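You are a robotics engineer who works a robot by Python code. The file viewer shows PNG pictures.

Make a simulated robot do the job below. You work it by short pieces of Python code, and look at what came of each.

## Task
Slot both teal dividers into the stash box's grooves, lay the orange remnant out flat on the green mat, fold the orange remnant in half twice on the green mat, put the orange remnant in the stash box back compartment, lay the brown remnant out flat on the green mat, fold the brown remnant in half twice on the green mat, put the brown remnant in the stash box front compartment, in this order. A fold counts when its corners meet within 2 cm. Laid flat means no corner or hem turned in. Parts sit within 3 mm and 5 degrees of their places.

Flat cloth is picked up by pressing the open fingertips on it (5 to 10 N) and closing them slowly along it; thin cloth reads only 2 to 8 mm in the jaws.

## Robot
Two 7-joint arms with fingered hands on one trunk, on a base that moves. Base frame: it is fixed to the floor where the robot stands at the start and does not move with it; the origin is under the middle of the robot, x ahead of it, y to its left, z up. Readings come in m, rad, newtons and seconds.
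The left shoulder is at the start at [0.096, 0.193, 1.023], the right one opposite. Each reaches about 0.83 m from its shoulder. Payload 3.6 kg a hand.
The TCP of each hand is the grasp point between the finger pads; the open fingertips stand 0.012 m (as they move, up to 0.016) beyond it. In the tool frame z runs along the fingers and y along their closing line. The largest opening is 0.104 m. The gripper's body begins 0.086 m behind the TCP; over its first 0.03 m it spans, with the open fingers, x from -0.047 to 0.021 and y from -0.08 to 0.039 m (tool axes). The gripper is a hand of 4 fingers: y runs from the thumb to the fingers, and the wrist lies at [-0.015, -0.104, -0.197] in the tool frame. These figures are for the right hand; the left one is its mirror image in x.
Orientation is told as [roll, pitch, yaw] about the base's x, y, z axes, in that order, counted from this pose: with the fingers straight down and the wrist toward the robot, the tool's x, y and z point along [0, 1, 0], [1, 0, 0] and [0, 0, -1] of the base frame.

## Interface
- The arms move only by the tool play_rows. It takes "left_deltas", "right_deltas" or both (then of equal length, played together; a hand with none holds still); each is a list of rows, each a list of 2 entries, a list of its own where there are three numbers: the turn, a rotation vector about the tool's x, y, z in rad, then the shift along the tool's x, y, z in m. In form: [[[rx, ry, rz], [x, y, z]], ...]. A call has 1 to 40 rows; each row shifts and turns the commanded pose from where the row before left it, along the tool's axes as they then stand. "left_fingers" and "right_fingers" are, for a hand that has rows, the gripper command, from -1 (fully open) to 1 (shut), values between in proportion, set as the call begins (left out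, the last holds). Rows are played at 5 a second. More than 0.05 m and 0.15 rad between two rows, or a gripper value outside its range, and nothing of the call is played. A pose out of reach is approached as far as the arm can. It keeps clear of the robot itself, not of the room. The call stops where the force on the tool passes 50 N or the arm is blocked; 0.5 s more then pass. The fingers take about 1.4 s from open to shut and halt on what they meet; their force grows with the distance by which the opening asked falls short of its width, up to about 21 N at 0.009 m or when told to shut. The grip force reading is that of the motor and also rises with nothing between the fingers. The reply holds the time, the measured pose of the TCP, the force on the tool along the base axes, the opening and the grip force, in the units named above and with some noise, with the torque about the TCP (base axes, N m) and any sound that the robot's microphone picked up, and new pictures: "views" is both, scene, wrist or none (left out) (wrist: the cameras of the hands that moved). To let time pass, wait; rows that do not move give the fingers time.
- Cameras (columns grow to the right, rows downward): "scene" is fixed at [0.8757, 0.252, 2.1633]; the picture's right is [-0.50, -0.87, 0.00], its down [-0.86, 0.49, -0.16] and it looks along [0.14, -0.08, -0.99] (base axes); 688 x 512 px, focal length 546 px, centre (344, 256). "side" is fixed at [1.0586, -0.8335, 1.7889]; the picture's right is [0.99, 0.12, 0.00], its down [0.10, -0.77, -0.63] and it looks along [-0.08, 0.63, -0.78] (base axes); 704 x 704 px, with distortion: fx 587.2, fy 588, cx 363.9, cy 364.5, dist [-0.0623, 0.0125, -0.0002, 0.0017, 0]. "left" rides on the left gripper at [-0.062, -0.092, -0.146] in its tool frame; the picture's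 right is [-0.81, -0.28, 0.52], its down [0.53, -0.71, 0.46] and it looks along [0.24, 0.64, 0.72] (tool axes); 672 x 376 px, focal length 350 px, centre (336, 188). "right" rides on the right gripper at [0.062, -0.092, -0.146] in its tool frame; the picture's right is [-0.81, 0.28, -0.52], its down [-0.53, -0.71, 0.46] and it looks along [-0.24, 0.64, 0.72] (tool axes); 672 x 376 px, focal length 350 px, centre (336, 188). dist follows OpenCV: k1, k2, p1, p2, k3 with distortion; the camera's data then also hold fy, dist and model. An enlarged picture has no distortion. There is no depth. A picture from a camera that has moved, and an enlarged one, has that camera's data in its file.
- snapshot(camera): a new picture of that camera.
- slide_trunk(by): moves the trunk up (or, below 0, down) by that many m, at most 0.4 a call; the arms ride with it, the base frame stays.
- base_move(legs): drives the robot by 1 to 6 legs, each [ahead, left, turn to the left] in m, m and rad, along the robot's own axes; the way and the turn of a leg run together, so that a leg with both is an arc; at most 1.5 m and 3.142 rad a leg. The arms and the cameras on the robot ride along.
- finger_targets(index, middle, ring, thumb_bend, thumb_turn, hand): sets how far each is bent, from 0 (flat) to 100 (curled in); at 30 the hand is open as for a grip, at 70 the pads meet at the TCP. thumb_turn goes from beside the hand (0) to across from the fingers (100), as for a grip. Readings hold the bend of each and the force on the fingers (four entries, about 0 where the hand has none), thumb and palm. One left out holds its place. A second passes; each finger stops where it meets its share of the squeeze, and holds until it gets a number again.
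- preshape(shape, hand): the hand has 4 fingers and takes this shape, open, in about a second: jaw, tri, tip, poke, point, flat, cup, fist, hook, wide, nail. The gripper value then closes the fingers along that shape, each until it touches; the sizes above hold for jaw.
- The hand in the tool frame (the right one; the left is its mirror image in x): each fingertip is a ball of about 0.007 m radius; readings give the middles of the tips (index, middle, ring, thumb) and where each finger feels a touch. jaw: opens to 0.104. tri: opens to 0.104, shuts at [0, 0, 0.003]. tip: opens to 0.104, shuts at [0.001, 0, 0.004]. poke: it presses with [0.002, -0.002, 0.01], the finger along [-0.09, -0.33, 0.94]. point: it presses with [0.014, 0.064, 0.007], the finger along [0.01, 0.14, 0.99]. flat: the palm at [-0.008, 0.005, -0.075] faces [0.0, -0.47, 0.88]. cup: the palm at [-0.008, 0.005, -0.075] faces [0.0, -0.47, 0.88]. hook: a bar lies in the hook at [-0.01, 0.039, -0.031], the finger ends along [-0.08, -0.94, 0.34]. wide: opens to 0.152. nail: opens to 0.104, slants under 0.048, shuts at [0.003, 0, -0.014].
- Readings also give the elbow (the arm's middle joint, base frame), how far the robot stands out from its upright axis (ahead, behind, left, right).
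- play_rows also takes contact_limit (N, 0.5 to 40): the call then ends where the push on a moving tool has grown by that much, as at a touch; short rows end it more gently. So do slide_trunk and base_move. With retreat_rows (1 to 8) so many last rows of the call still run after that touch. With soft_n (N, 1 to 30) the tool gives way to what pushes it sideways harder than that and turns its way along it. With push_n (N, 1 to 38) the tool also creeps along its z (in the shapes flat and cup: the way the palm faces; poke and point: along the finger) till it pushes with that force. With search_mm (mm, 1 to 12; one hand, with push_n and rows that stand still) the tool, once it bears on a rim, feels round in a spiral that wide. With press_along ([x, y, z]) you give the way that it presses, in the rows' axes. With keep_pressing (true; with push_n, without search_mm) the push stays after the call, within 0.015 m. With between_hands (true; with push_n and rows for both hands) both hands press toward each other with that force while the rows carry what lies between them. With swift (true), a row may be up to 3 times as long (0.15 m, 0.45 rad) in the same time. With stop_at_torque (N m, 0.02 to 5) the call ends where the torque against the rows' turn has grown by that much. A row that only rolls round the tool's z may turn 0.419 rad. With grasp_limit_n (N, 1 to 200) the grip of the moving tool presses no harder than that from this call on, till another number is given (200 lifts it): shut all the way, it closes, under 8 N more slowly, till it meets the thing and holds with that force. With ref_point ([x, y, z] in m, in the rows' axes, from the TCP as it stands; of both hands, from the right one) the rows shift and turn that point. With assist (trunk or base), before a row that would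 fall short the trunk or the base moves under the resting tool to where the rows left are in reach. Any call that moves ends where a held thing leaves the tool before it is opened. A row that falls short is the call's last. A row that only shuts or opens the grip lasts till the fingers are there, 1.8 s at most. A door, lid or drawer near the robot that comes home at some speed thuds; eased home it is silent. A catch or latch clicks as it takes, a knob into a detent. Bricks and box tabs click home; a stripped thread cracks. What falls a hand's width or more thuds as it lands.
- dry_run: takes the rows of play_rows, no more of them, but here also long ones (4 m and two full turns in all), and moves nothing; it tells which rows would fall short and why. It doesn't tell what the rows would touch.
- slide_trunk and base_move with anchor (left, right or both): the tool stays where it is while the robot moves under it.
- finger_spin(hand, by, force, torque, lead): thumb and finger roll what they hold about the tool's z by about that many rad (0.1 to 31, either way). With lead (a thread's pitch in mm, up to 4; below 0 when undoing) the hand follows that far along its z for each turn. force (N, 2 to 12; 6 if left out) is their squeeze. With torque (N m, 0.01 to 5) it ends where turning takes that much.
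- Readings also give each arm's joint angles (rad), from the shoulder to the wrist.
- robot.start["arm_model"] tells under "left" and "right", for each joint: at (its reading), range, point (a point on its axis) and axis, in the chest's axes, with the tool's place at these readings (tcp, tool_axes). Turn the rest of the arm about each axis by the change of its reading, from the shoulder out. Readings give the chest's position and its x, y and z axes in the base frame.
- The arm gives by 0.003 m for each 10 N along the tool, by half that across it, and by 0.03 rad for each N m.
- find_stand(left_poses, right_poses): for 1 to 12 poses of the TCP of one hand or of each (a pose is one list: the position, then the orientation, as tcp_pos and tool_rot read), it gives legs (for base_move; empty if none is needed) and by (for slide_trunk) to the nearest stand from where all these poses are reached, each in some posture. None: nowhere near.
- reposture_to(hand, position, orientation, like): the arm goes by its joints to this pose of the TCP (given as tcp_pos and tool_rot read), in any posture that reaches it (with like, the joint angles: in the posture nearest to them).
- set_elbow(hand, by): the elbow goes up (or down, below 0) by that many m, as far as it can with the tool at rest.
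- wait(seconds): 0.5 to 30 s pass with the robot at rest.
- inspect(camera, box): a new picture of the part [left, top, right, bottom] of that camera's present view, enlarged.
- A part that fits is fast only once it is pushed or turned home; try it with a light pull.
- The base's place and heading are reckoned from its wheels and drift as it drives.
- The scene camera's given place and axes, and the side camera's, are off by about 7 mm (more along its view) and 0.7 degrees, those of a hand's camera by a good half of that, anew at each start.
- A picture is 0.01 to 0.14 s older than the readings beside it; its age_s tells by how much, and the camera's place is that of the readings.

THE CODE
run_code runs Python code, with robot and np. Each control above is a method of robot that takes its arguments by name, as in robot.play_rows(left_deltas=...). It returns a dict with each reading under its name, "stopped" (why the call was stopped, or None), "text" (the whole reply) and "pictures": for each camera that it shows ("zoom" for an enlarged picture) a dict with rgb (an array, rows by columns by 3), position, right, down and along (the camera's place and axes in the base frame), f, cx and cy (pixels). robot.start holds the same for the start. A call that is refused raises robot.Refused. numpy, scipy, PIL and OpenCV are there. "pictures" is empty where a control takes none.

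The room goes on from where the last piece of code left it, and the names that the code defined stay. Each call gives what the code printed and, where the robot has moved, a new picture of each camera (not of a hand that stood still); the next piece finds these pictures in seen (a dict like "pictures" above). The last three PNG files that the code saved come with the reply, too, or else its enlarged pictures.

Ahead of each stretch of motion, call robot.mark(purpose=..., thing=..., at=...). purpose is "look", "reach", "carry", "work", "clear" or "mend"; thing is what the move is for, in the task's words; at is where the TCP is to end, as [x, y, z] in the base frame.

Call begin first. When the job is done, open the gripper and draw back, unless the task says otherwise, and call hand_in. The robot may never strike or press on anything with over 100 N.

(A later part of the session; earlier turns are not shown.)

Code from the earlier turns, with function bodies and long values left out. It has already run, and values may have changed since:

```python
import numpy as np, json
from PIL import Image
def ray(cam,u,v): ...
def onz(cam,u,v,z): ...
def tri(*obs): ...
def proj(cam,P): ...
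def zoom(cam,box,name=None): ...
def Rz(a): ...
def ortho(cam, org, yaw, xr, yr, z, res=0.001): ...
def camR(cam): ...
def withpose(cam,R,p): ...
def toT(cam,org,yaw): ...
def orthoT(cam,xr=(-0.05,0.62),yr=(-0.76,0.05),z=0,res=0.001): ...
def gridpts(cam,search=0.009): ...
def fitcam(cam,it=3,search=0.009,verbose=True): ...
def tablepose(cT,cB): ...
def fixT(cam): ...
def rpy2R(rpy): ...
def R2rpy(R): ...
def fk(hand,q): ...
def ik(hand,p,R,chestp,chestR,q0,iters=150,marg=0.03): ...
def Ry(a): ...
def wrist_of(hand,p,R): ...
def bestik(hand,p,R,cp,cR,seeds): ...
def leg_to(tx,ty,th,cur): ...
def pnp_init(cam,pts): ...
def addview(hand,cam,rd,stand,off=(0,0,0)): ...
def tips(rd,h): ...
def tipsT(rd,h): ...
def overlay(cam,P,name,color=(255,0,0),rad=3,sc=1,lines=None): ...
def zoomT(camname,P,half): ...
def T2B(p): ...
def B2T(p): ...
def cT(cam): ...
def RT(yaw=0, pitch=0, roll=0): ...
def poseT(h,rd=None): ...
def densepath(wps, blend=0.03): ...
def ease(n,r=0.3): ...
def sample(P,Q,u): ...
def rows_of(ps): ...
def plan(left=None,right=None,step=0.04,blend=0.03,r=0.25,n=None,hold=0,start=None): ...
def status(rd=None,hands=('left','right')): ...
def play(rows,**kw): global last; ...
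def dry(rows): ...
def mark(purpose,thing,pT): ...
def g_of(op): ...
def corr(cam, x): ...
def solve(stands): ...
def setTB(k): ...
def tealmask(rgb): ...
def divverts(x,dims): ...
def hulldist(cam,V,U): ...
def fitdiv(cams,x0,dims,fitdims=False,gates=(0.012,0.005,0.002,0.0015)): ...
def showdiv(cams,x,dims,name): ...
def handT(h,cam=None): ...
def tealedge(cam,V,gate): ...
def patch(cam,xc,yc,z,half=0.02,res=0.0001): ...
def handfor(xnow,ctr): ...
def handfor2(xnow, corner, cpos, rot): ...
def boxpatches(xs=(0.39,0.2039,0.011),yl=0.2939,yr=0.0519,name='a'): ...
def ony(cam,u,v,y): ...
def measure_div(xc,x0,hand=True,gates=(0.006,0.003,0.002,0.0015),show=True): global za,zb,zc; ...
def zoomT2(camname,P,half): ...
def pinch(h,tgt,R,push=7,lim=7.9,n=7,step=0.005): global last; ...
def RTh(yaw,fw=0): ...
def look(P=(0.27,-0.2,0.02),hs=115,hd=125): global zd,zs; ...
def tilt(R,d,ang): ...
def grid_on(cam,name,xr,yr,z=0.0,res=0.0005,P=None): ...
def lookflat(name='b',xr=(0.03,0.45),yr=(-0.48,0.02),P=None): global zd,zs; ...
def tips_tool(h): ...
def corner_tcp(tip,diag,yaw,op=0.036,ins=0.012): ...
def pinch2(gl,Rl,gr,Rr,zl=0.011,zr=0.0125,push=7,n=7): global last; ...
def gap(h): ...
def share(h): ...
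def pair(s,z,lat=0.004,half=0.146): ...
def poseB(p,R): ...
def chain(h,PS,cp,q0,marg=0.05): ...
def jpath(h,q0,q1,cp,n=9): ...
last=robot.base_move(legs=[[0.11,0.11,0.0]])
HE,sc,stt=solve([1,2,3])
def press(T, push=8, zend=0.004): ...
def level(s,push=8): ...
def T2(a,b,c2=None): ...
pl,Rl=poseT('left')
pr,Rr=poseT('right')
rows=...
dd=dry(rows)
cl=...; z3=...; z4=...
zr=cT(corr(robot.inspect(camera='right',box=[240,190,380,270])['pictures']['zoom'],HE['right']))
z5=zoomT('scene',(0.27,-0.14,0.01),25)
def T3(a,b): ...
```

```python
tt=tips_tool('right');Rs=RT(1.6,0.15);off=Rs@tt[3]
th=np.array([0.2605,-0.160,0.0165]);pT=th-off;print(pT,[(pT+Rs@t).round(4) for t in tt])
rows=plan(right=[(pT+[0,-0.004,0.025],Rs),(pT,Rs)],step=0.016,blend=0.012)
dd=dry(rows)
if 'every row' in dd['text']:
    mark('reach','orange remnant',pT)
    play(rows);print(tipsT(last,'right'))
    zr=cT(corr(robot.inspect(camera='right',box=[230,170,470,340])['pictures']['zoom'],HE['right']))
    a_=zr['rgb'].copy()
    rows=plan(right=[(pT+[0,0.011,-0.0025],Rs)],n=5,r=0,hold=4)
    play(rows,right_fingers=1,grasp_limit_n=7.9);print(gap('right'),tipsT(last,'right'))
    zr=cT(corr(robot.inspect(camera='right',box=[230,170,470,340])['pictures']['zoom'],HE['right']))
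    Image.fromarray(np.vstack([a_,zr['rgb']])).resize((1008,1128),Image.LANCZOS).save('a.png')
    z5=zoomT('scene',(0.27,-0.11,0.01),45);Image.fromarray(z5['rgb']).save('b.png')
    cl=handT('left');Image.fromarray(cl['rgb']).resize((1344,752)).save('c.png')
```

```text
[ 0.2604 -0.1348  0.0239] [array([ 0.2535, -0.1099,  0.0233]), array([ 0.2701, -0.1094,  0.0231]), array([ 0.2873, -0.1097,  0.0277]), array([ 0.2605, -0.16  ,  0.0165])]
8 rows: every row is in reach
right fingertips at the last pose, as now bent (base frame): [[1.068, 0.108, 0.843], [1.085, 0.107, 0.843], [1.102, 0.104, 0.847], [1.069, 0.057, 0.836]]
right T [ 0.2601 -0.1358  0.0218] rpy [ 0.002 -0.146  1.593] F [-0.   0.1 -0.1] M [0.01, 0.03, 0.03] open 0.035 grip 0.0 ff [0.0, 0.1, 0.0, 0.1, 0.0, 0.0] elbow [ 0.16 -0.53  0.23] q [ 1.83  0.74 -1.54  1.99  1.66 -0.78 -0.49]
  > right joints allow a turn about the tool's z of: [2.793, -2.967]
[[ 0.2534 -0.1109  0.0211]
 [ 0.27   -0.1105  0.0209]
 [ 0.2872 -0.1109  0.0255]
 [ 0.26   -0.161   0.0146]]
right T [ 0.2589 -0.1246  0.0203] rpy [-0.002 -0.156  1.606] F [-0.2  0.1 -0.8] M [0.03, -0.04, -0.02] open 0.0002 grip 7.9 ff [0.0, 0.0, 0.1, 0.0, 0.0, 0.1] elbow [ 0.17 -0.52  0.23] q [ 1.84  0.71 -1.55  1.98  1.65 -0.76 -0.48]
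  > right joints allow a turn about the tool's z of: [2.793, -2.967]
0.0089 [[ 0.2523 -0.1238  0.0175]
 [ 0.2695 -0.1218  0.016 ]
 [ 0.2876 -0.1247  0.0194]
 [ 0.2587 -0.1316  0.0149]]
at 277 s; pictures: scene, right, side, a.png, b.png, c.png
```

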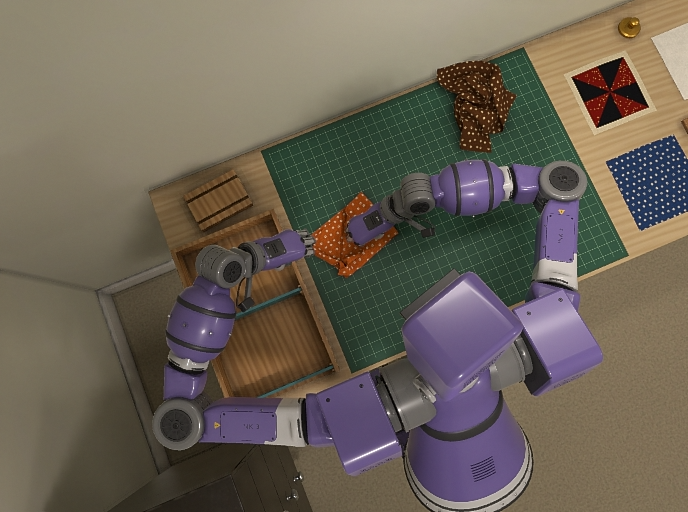

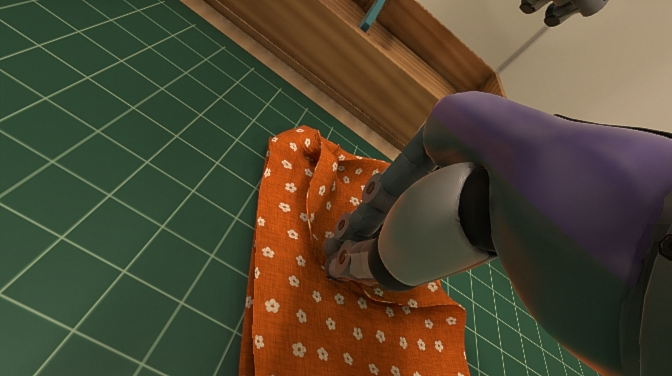

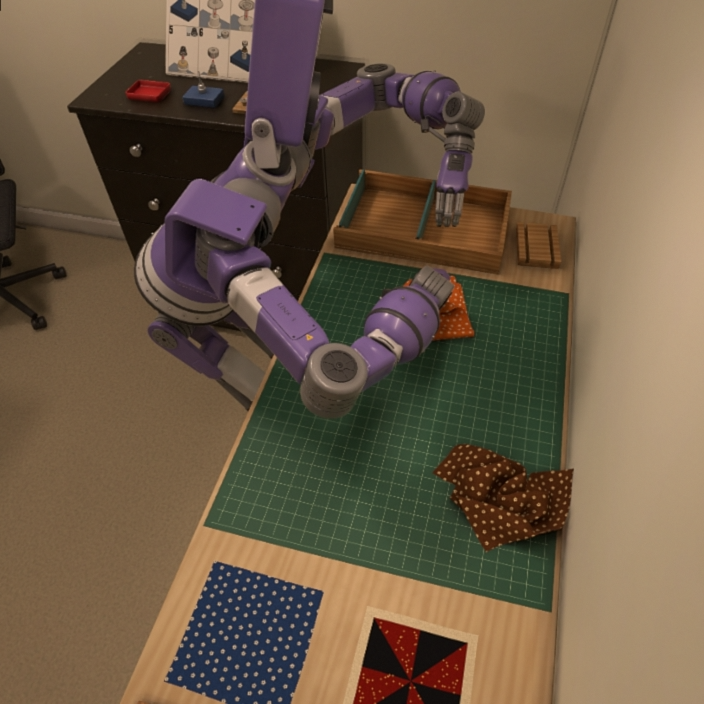

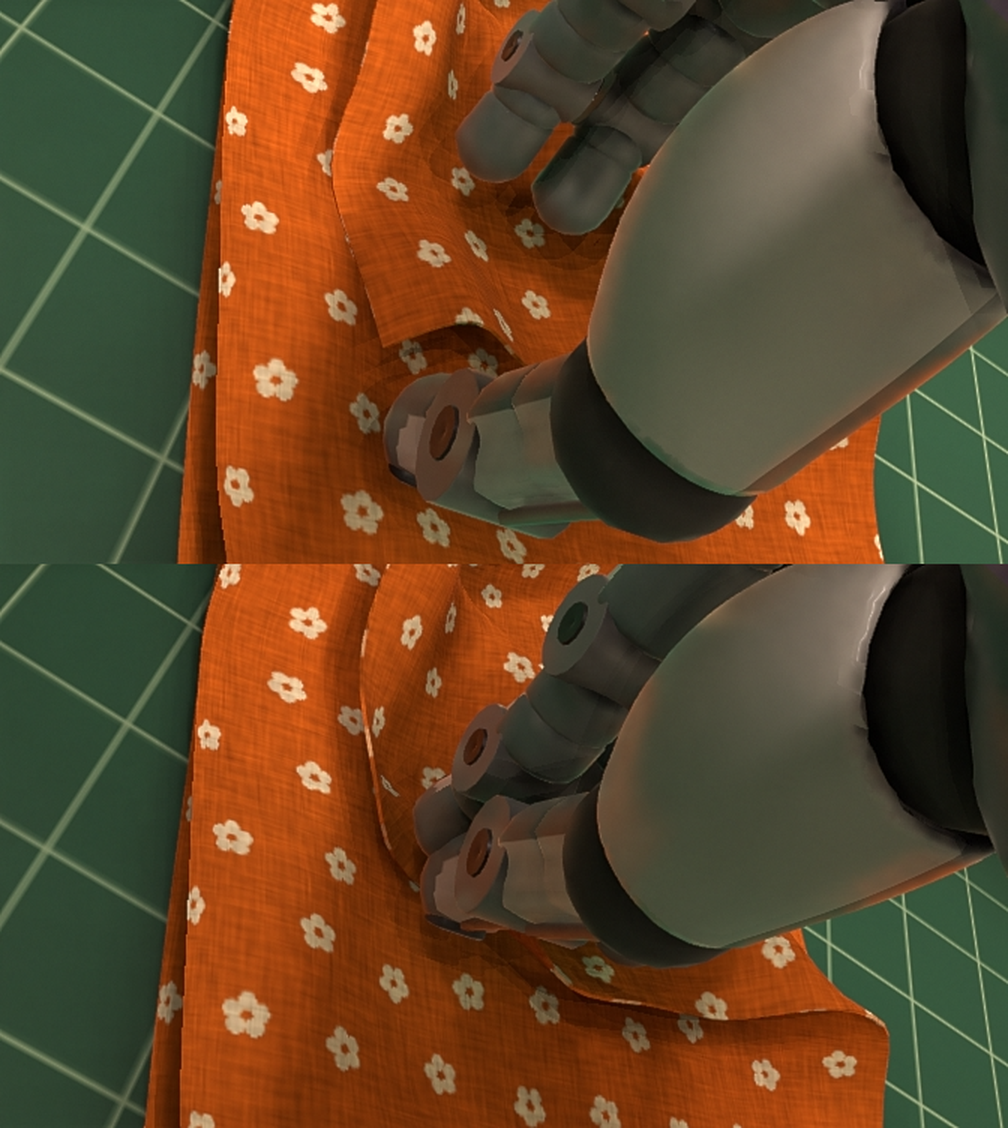

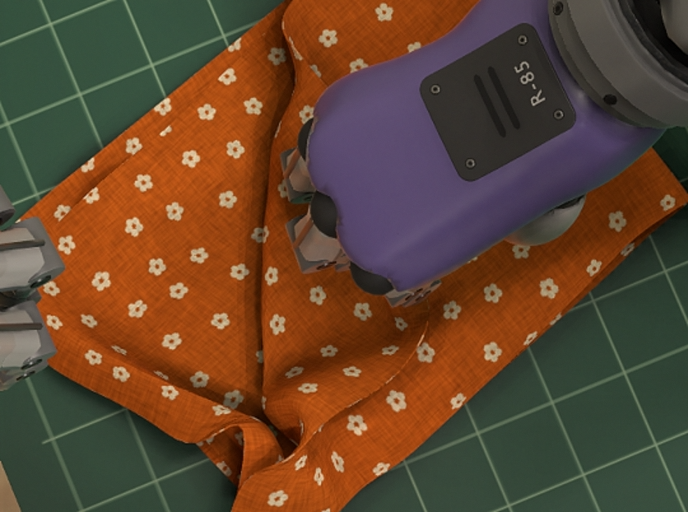

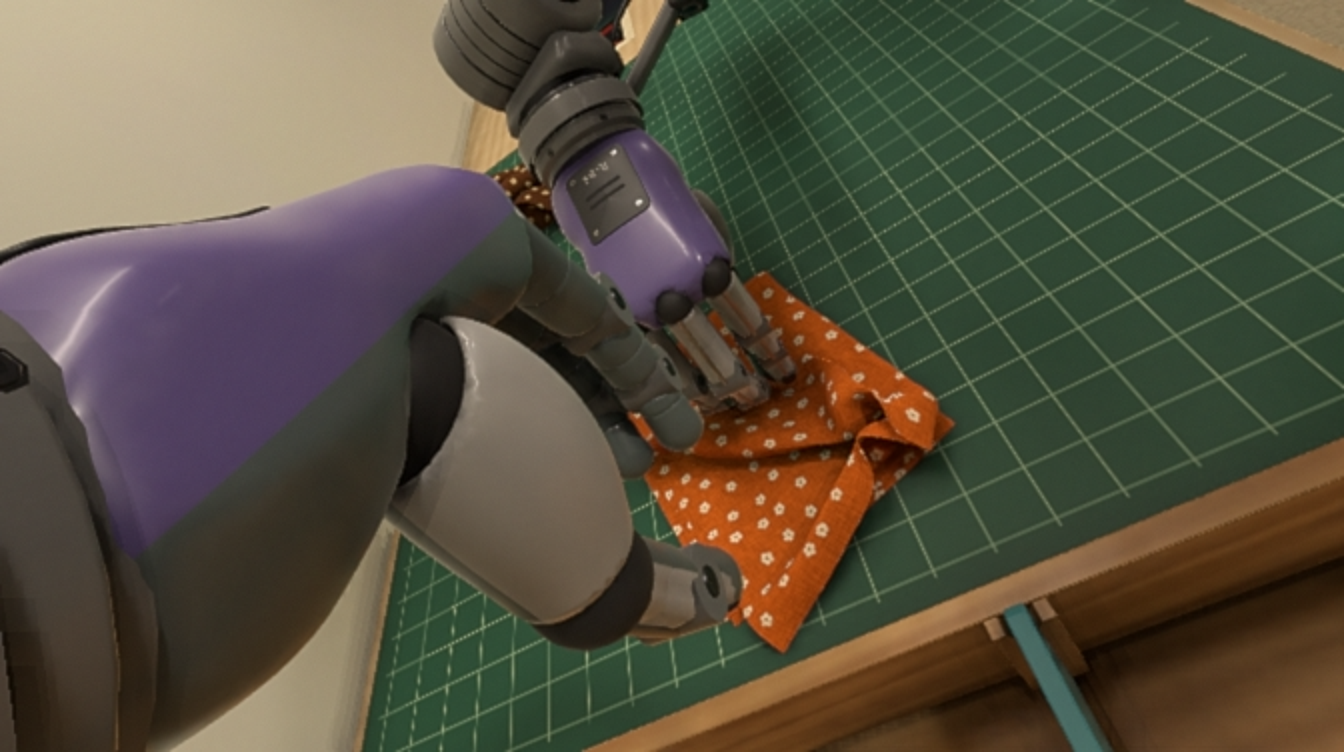

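```python
mark('work','orange remnant',(0.272,-0.10,0.06))
rows=plan(right=[((0.262,-0.119,0.038),Rs),((0.272,-0.10,0.06),RT(1.5,0.1))],step=0.014,blend=0.01)
play(rows,grasp_limit_n=10);print(gap('right'))
z5=zoomT('scene',(0.27,-0.10,0.01),55);Image.fromarray(z5['rgb']).save('b.png')
cl=handT('left');cr=handT('right')
Image.fromarray(np.vstack([cl['rgb'],cr['rgb']])).resize((1344,1504)).save('c.png')
```

```text
right T [ 0.273  -0.0981  0.0615] rpy [ 0.002 -0.1    1.497] F [-0.2 -1.2 -0.8] M [0.01, 0.0, 0.0] open 0.0002 grip 10.5 ff [0.0, 0.0, 0.1, 0.0, 0.1, 0.0] elbow [ 0.2  -0.5   0.25] q [ 1.96  0.61 -1.54  1.97  1.54 -0.83 -0.18]
  > right joints allow a turn about the tool's z of: [2.793, -2.618]
0.0072
at 278 s; pictures: scene, right, side, b.png, c.png
```

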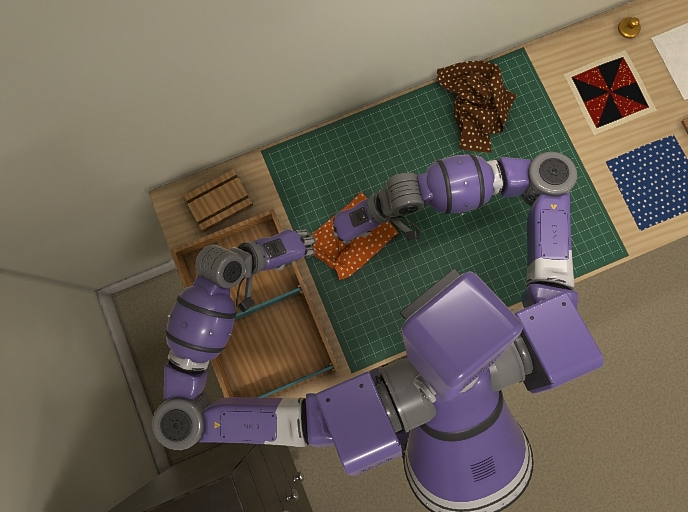

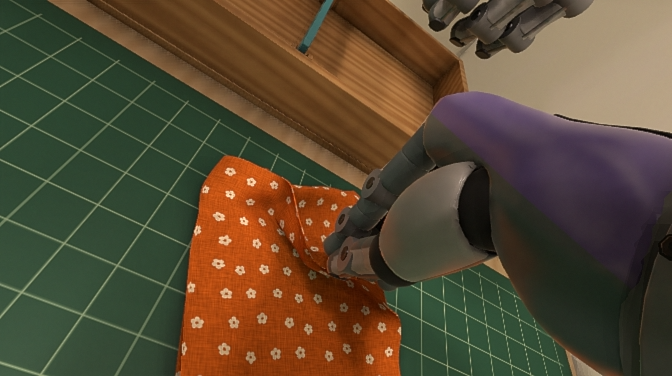

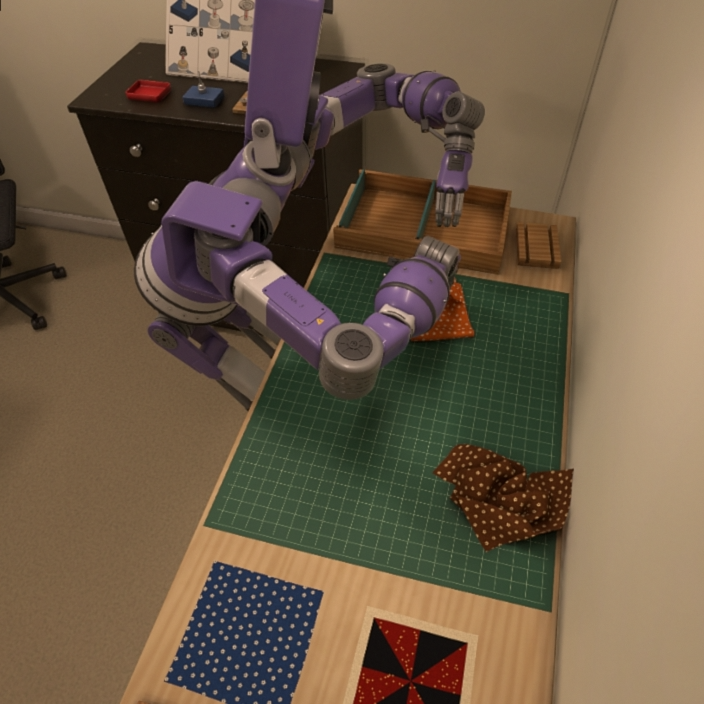

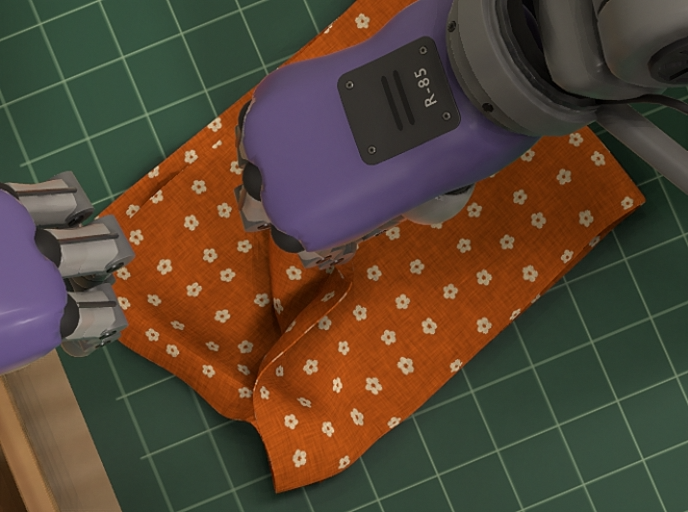

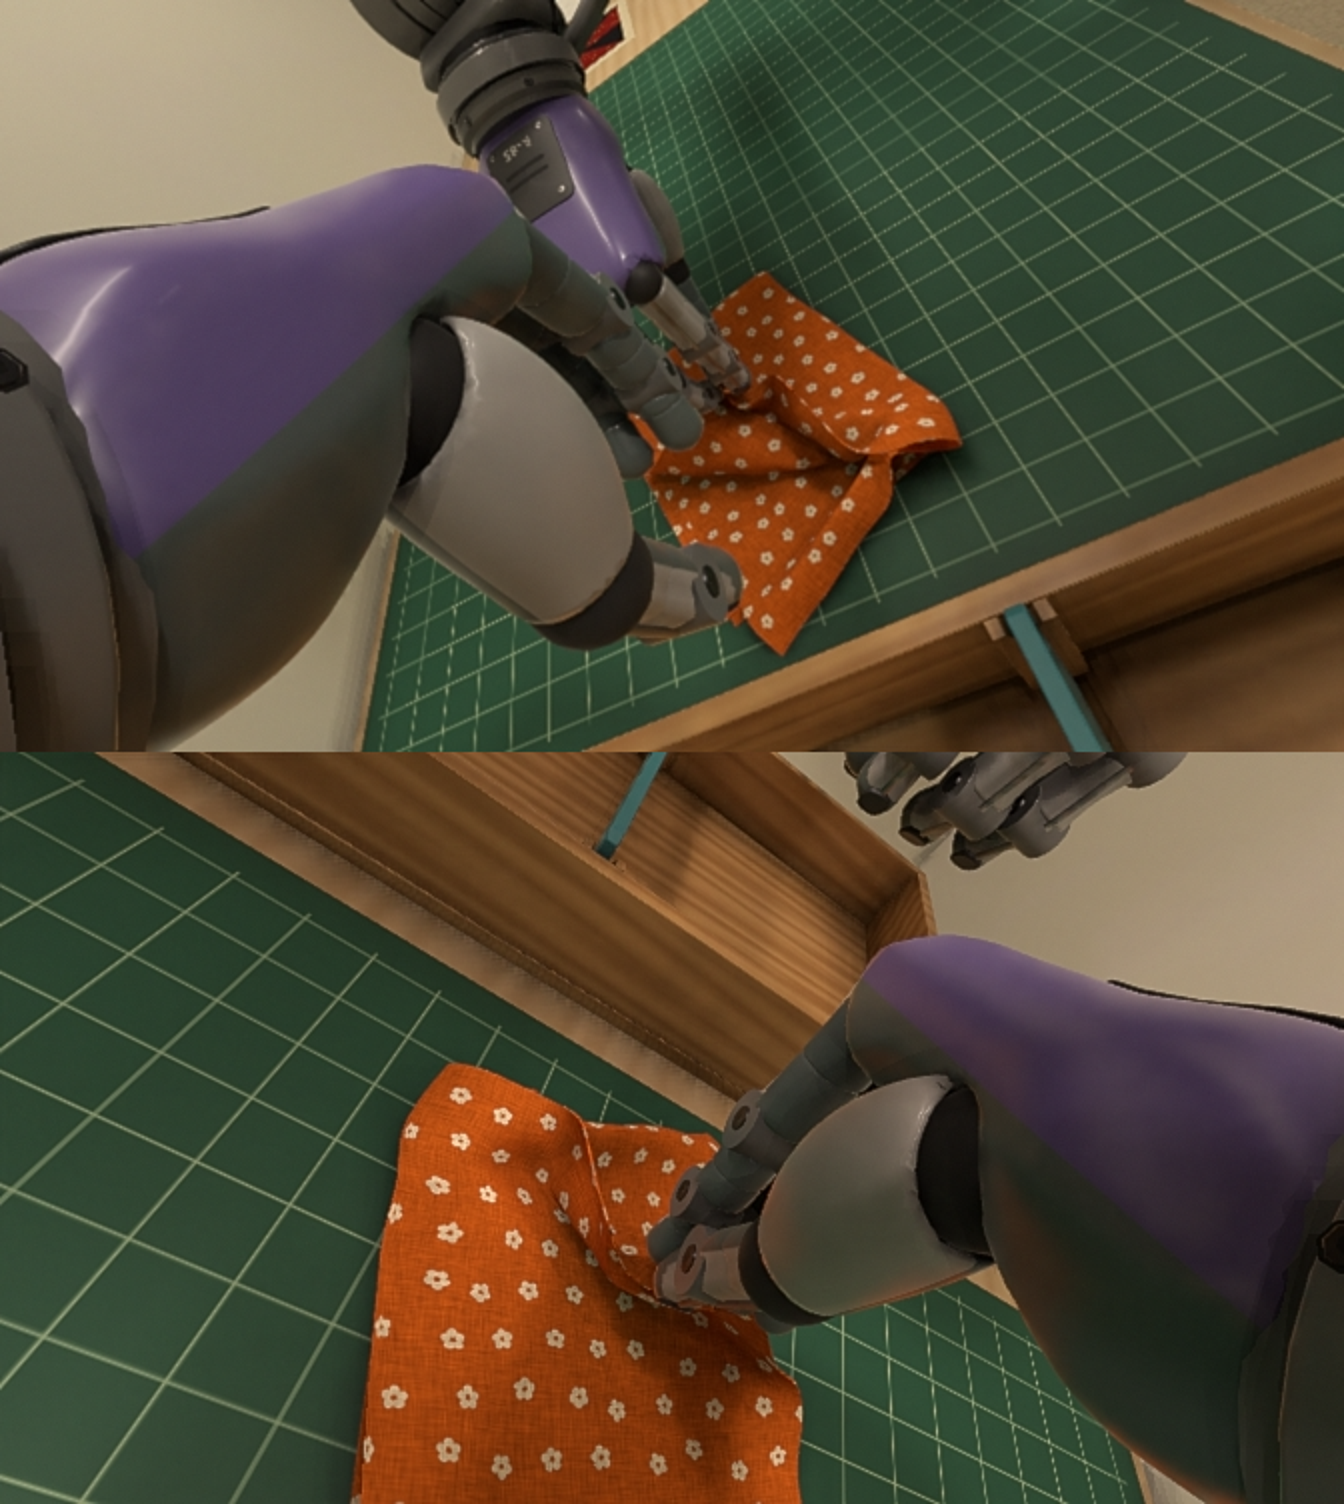

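```python
print(poseT('right'), poseT('left'))
print(gap('right'))
```

```text
(array([ 0.273 , -0.0981,  0.0615]), array([[-0.9973,  0.0732,  0.0053],
       [ 0.0733,  0.9923,  0.0997],
       [ 0.002 ,  0.0998, -0.995 ]])) (array([0.2608, 0.0296, 0.1504]), array([[ 0.9971,  0.0761,  0.0053],
       [ 0.076 , -0.9863, -0.1465],
       [-0.0059,  0.1465, -0.9892]]))
0.0072
at 278 s; pictures: none, as the robot has not moved
```

```python
lookflat('b',(0.12,0.45),(-0.28,0.06))
cr=handT('right');Image.fromarray(cr['rgb']).save('r.png')
```

```text
at 278 s; pictures: b.png, a.png, r.png
```

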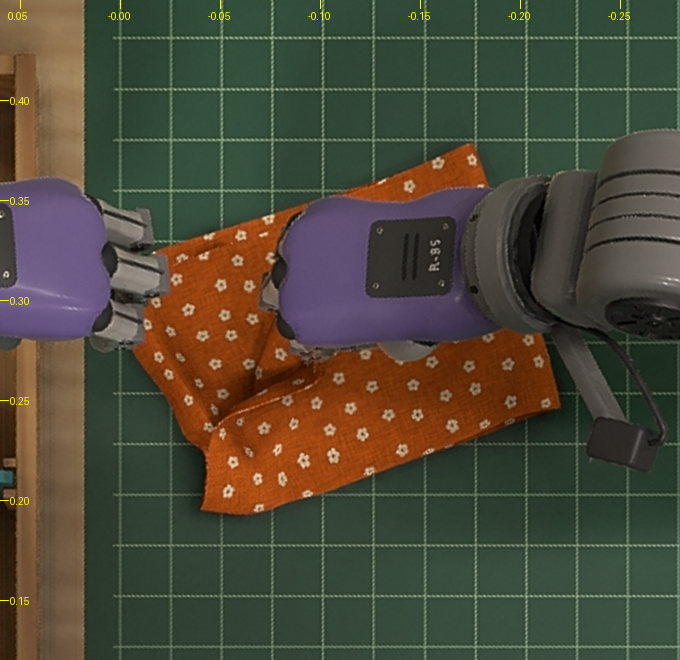

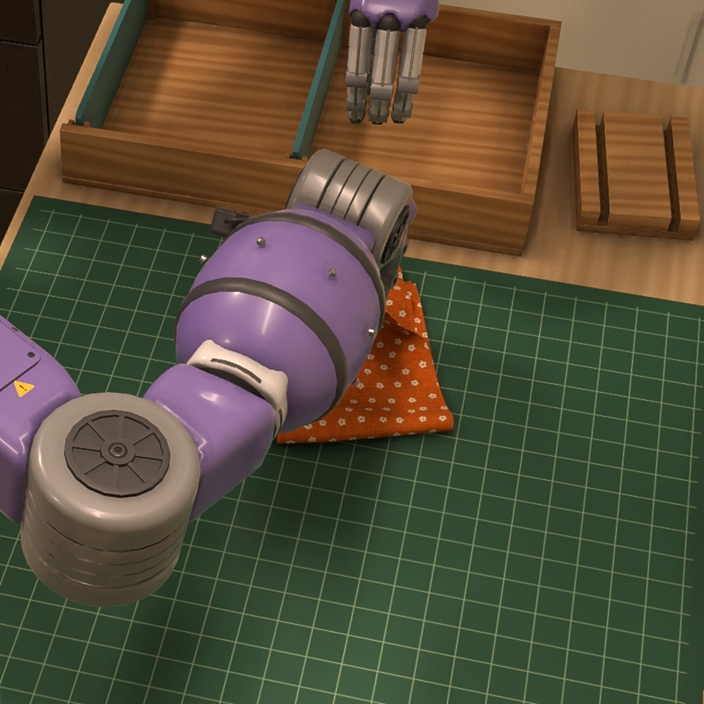

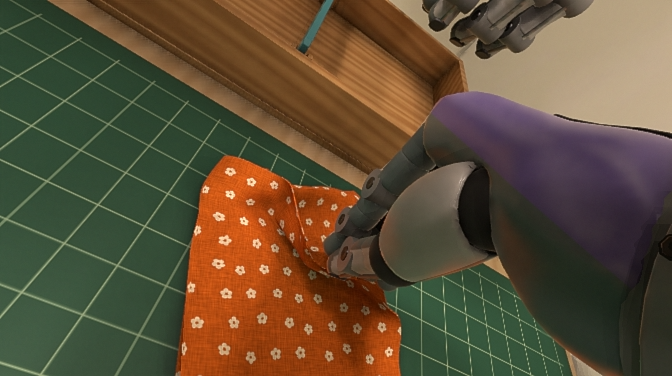

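```python
cl=handT('left');Image.fromarray(cl['rgb']).resize((1344,752)).save('l.png')
```

```text
at 278 s; pictures: l.png
```

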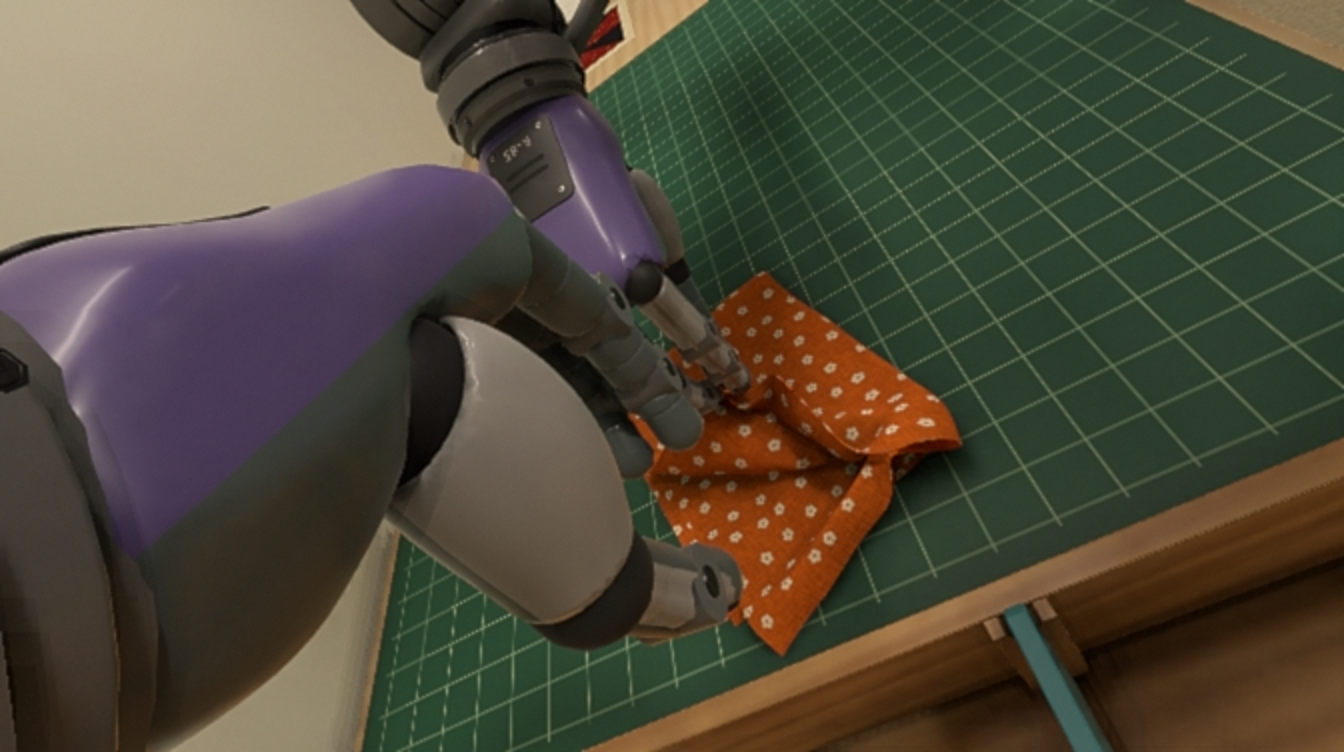

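```python
zl=cT(corr(robot.inspect(camera='left',box=[280,120,560,340])['pictures']['zoom'],HE['left']))
Image.fromarray(zl['rgb']).save('l.png');print(zl['rgb'].shape)
grid_on(zl,'c',(0.15,0.42),(-0.25,0.05),0.004)
zr=cT(corr(robot.inspect(camera='right',box=[170,130,430,330])['pictures']['zoom'],HE['right']))
Image.fromarray(zr['rgb']).save('r.png');print(zr['rgb'].shape)
```

```text
(376, 672, 3)
(376, 672, 3)
at 278 s; pictures: l.png, c.png, r.png
```

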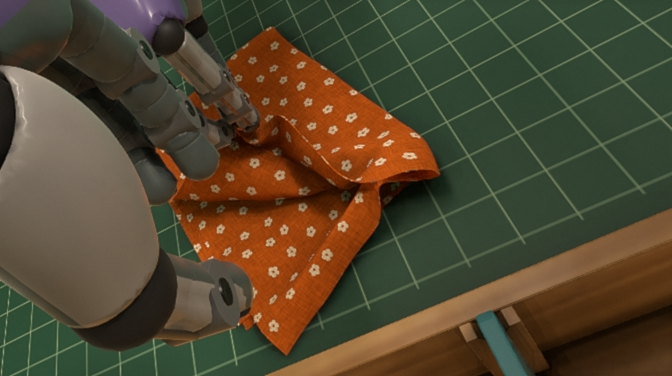

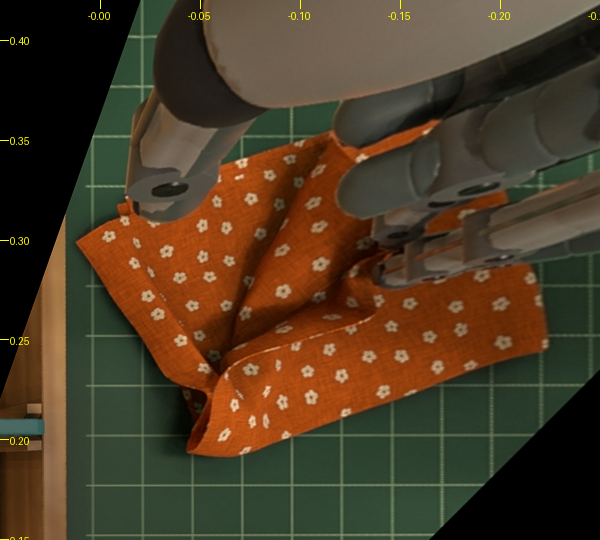

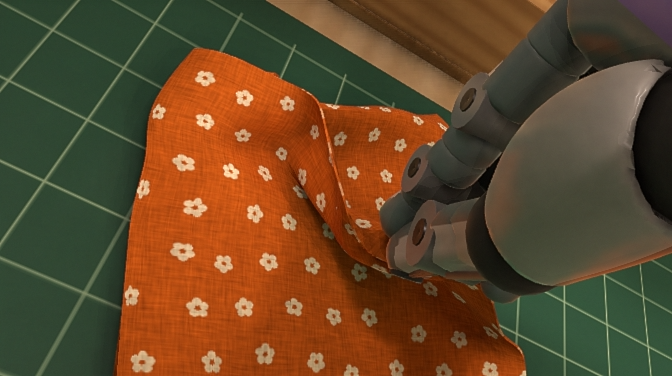

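```python
tl=tips_tool('left');print(tl)
for roll in (0.15,-0.15):
    R=RT(-1.6,-0.03,roll);print(roll,(tl@R.T).round(4))
```

```text
[[-0.0059  0.0222  0.0042]
 [ 0.011   0.0216  0.0028]
 [ 0.027   0.0228  0.0002]
 [-0.0005 -0.0229  0.0038]]
0.15 [[-0.0059 -0.0219 -0.0057]
 [ 0.0107 -0.0219 -0.0018]
 [ 0.0261 -0.0237  0.0032]
 [ 0.0007  0.023  -0.0031]]
-0.15 [[-0.0071 -0.0219 -0.0039]
 [ 0.0098 -0.0218 -0.0051]
 [ 0.026  -0.0235 -0.0049]
 [-0.0004  0.0231 -0.003 ]]
at 278 s; pictures: none, as the robot has not moved
```

```python
RL=RT(-1.6,-0.03,0.15)
idx=np.array([0.3475,-0.129]);pL=np.r_[idx-(RL@tl[0])[:2],0.045]
rows=plan(left=[((0.345,0.0,0.12),RT(-1.55,0.08,0.07)),(pL,RL)],right=[((0.229,-0.124,0.077),RT(1.5,0.1))],step=0.022,blend=0.04)
d=dry(rows);print(d['text'][:300],len(rows['left_deltas']))
if 'every row' in d['text']:
    mark('reach','orange remnant',pL)
    play(rows)
    print(gap('right'))
    lookflat('b',(0.12,0.45),(-0.28,0.06))
    cl=handT('left');cr=handT('right')
    Image.fromarray(np.vstack([cl['rgb'],cr['rgb']])).save('l.png')
```

```text
13 rows: every row is in reach
left fingertips at the last pose, as now bent (base frame): [[1.159, 0.079, 0.86], [1.175, 0.076, 0.863], [1.19, 0.073, 0.869], [1.172, 0.122, 0.863]]
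right fingertips at the last pose, as now bent (base frame): [[1.038, 0.1, 0.894], [1.054, 0.096, 0.893], [1.07, 0.09, 0.897], [1.042, 0.092, 0.894]]
every row is in reach
left fingertips at the last pose, as now bent (base frame): [[1.159, 0.079, 0.86], [1.175, 0.076, 0.863], [1.19, 0.073, 0.869], [1.172, 0.122, 0.863]]
right fingertips at the last pose, as now bent (base frame): [[1.038, 0.1, 0.894], [1.054, 0.096, 0.893], [1.07, 0.09, 0.897],  13
left T [ 0.3516 -0.1073  0.0437] rpy [ 0.149  0.032 -1.604] F [0.2 0.4 0.7] M [0.0, -0.02, 0.03] open 0.0291 grip 0.1 ff [0.1, 0.0, 0.1, 0.1, 0.0, 0.0] elbow [0.17 0.23 0.24] q [ 1.88  0.71 -1.41  1.77  1.64 -1.02 -0.69]
right T [ 0.2291 -0.1262  0.0775] rpy [ 0.002 -0.102  1.499] F [ 0.3 -0.2  0.4] M [-0.01, 0.02, -0.01] open 0.0002 grip 10.1 ff [0.0, 0.0, 0.0, 0.1, 0.0, 0.0] elbow [ 0.17 -0.53  0.27] q [ 1.99  0.74 -1.54  2.19  1.5  -0.83 -0.07]
  > left joints allow a turn about the tool's z of: [2.618, -1.396]
  > right joints allow a turn about the tool's z of: [2.618, -2.793]
0.0055
at 284 s; pictures: scene, right, left, side, b.png, a.png, l.png
```

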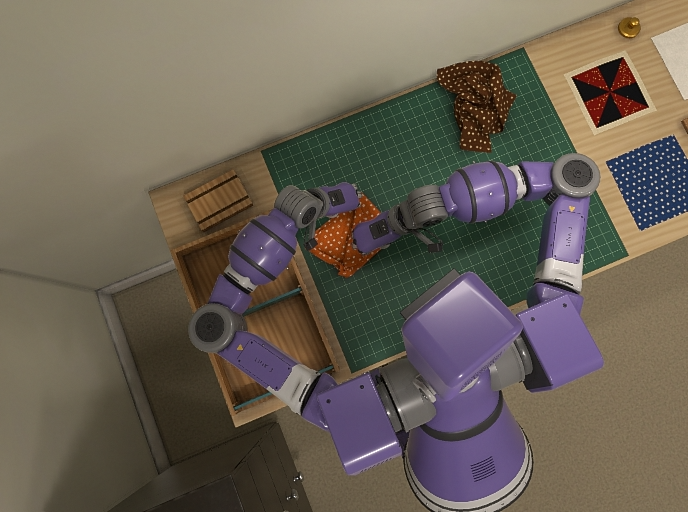

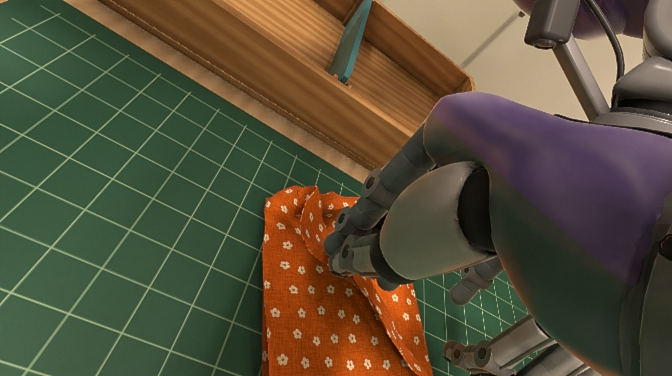

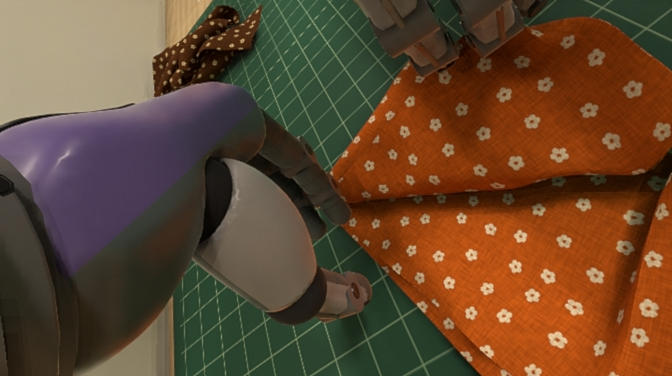

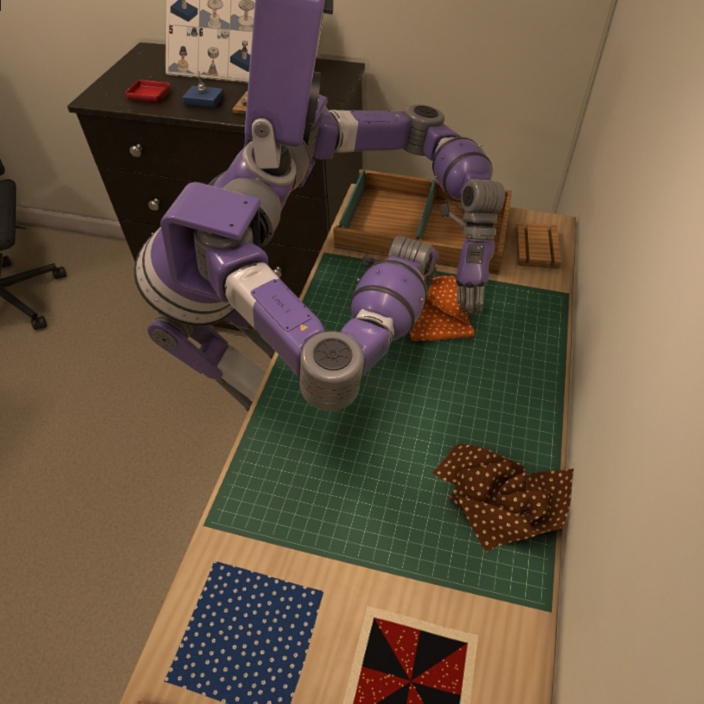

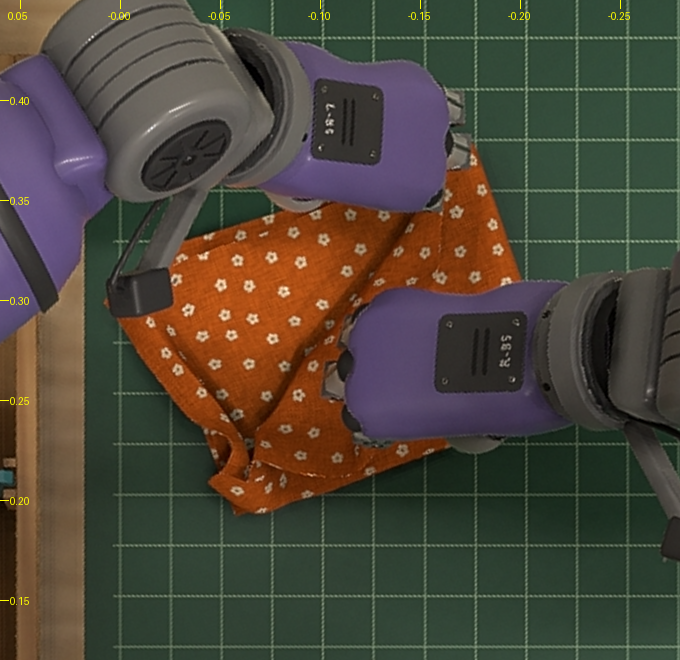

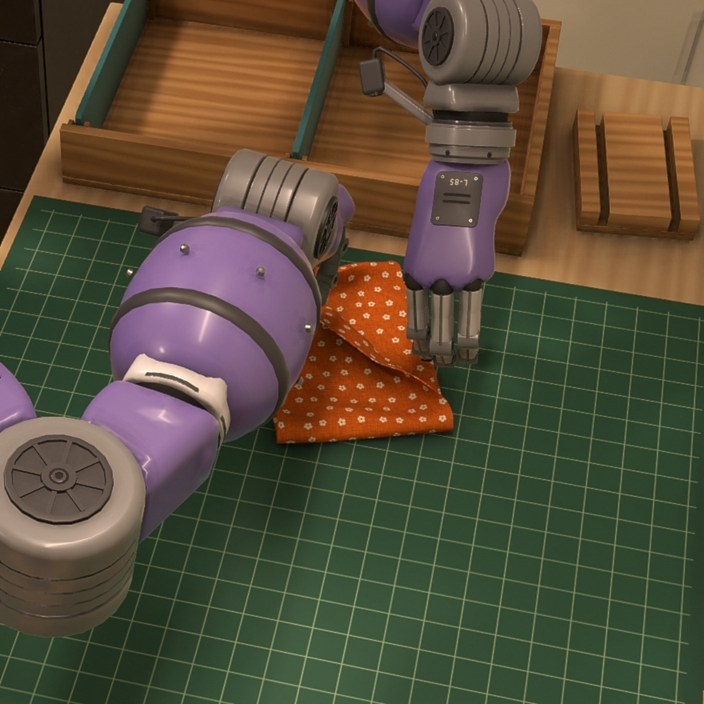

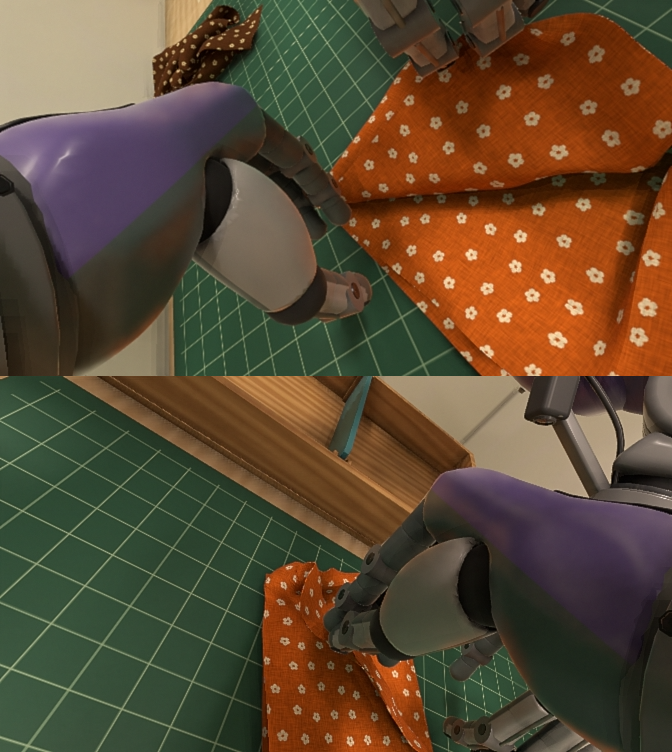

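```python
cl=handT('left')
P=tipsT(last,'left');print(P)
grid_on(cl,'c',(0.2,0.42),(-0.22,0.02),0.005,res=0.0003,P=[P[0],P[1],P[3]])
zr=cT(corr(robot.inspect(camera='right',box=[230,170,430,290])['pictures']['zoom'],HE['right']))
Image.fromarray(zr['rgb']).save('r.png')
zl=cT(corr(robot.inspect(camera='left',box=[340,0,600,146])['pictures']['zoom'],HE['left']))
Image.fromarray(zl['rgb']).save('l.png')
```

```text
[[ 0.3456 -0.1292  0.038 ]
 [ 0.3622 -0.1293  0.0419]
 [ 0.3776 -0.1311  0.0468]
 [ 0.3524 -0.0843  0.0406]]
at 285 s; pictures: c.png, r.png, l.png
```

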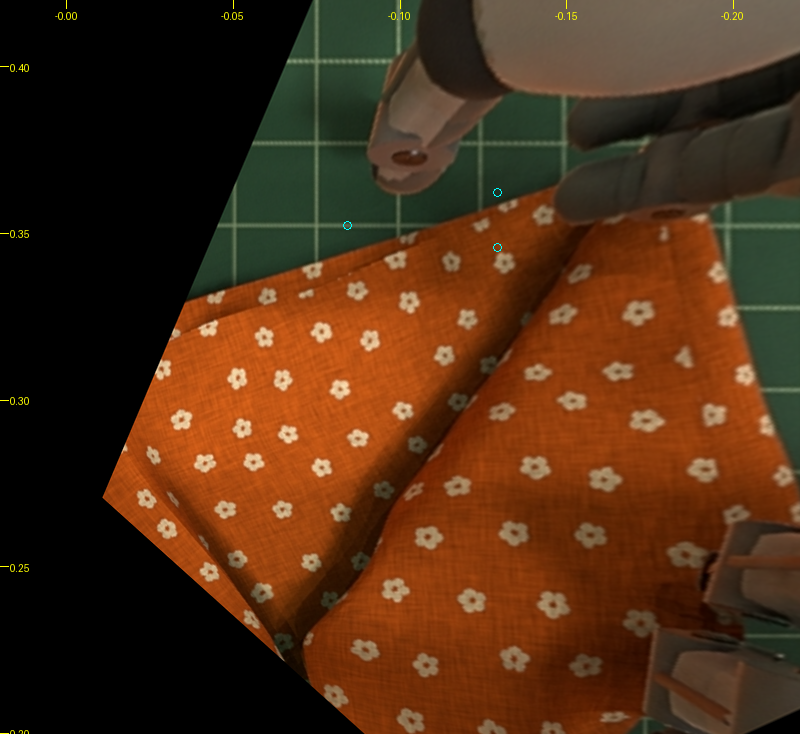

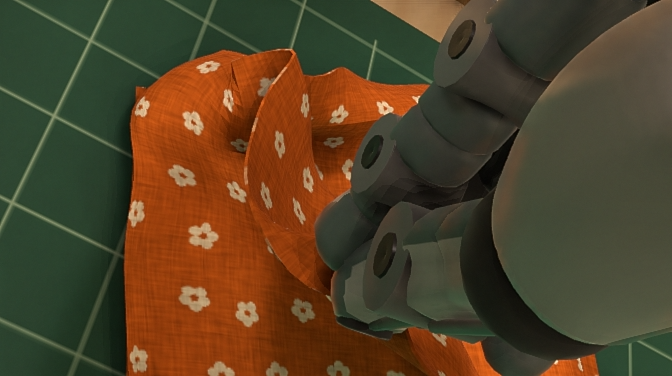

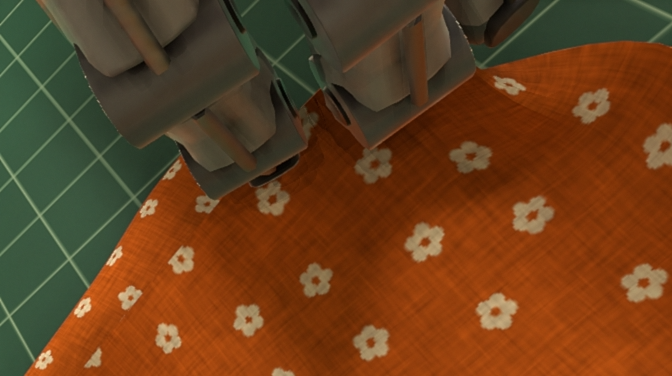

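```python
p,R=poseT('left')
mark('work','orange remnant',(p[0]+0.011,p[1]-0.021,0.014))
play(plan(left=[((p[0],p[1],0.022),RL)],step=0.015))
play(plan(left=[((p[0],p[1],0.010),RL)],step=0.004,r=0),contact_limit=1.5)
p,R=poseT('left')
play(plan(left=[((p[0]+0.007,p[1]-0.013,p[2]),RL)],step=0.004,r=0,hold=1),push_n=1.5)
print(gap('right'))
cl=handT('left');P=tipsT(last,'left');print(P)
grid_on(cl,'c',(0.2,0.42),(-0.22,0.02),0.005,res=0.0003,P=[P[0],P[1],P[3]])
lookflat('b',(0.12,0.45),(-0.28,0.06))
```

```text
left T [ 0.3528 -0.108   0.0221] rpy [ 0.148  0.03  -1.596] F [-0.6 -0.4 -0.2] M [-0.01, -0.02, 0.02] open 0.0291 grip 0.1 ff [0.0, 0.1, 0.1, 0.0, 0.0, 0.0] elbow [0.17 0.23 0.23] q [ 1.84  0.71 -1.42  1.76  1.61 -0.99 -0.7 ]
  > left joints allow a turn about the tool's z of: [2.618, -1.047]
STOPPED: stopped in row 4 (left hand): the force on the tool changed by as much as was asked; the commanded pose now lies on the row's line, as far along as the tool got
left T [ 0.3525 -0.1076  0.0143] rpy [ 0.152  0.028 -1.603] F [-0.2 -0.3  1. ] M [-0.02, 0.0, 0.02] open 0.0296 grip 0.1 ff [0.0, 0.0, 0.1, 0.0, 0.0, 0.0] elbow [0.17 0.22 0.22] q [ 1.82  0.71 -1.42  1.75  1.6  -0.97 -0.71]
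  > left joints allow a turn about the tool's z of: [2.618, -1.047]
  > stopped in row 4 (left hand): the force on the tool changed by as much as was asked; the commanded pose now lies on the row's line, as far along as the tool got
left T [ 0.3601 -0.1196  0.0162] rpy [ 0.152  0.028 -1.603] F [-0.7  0.5  0.8] M [0.0, 0.03, -0.04] open 0.0301 grip 0.1 ff [0.1, 0.0, 0.1, 0.1, 0.0, 0.0] elbow [0.17 0.21 0.22] q [ 1.82  0.66 -1.42  1.71  1.59 -0.98 -0.71]
  > left joints allow a turn about the tool's z of: [2.618, -0.873]
0.0052
[[ 0.3542 -0.1416  0.0105]
 [ 0.3707 -0.1416  0.0145]
 [ 0.3861 -0.1434  0.0195]
 [ 0.3609 -0.0966  0.013 ]]
at 289 s; pictures: scene, left, side, c.png, b.png, a.png
```

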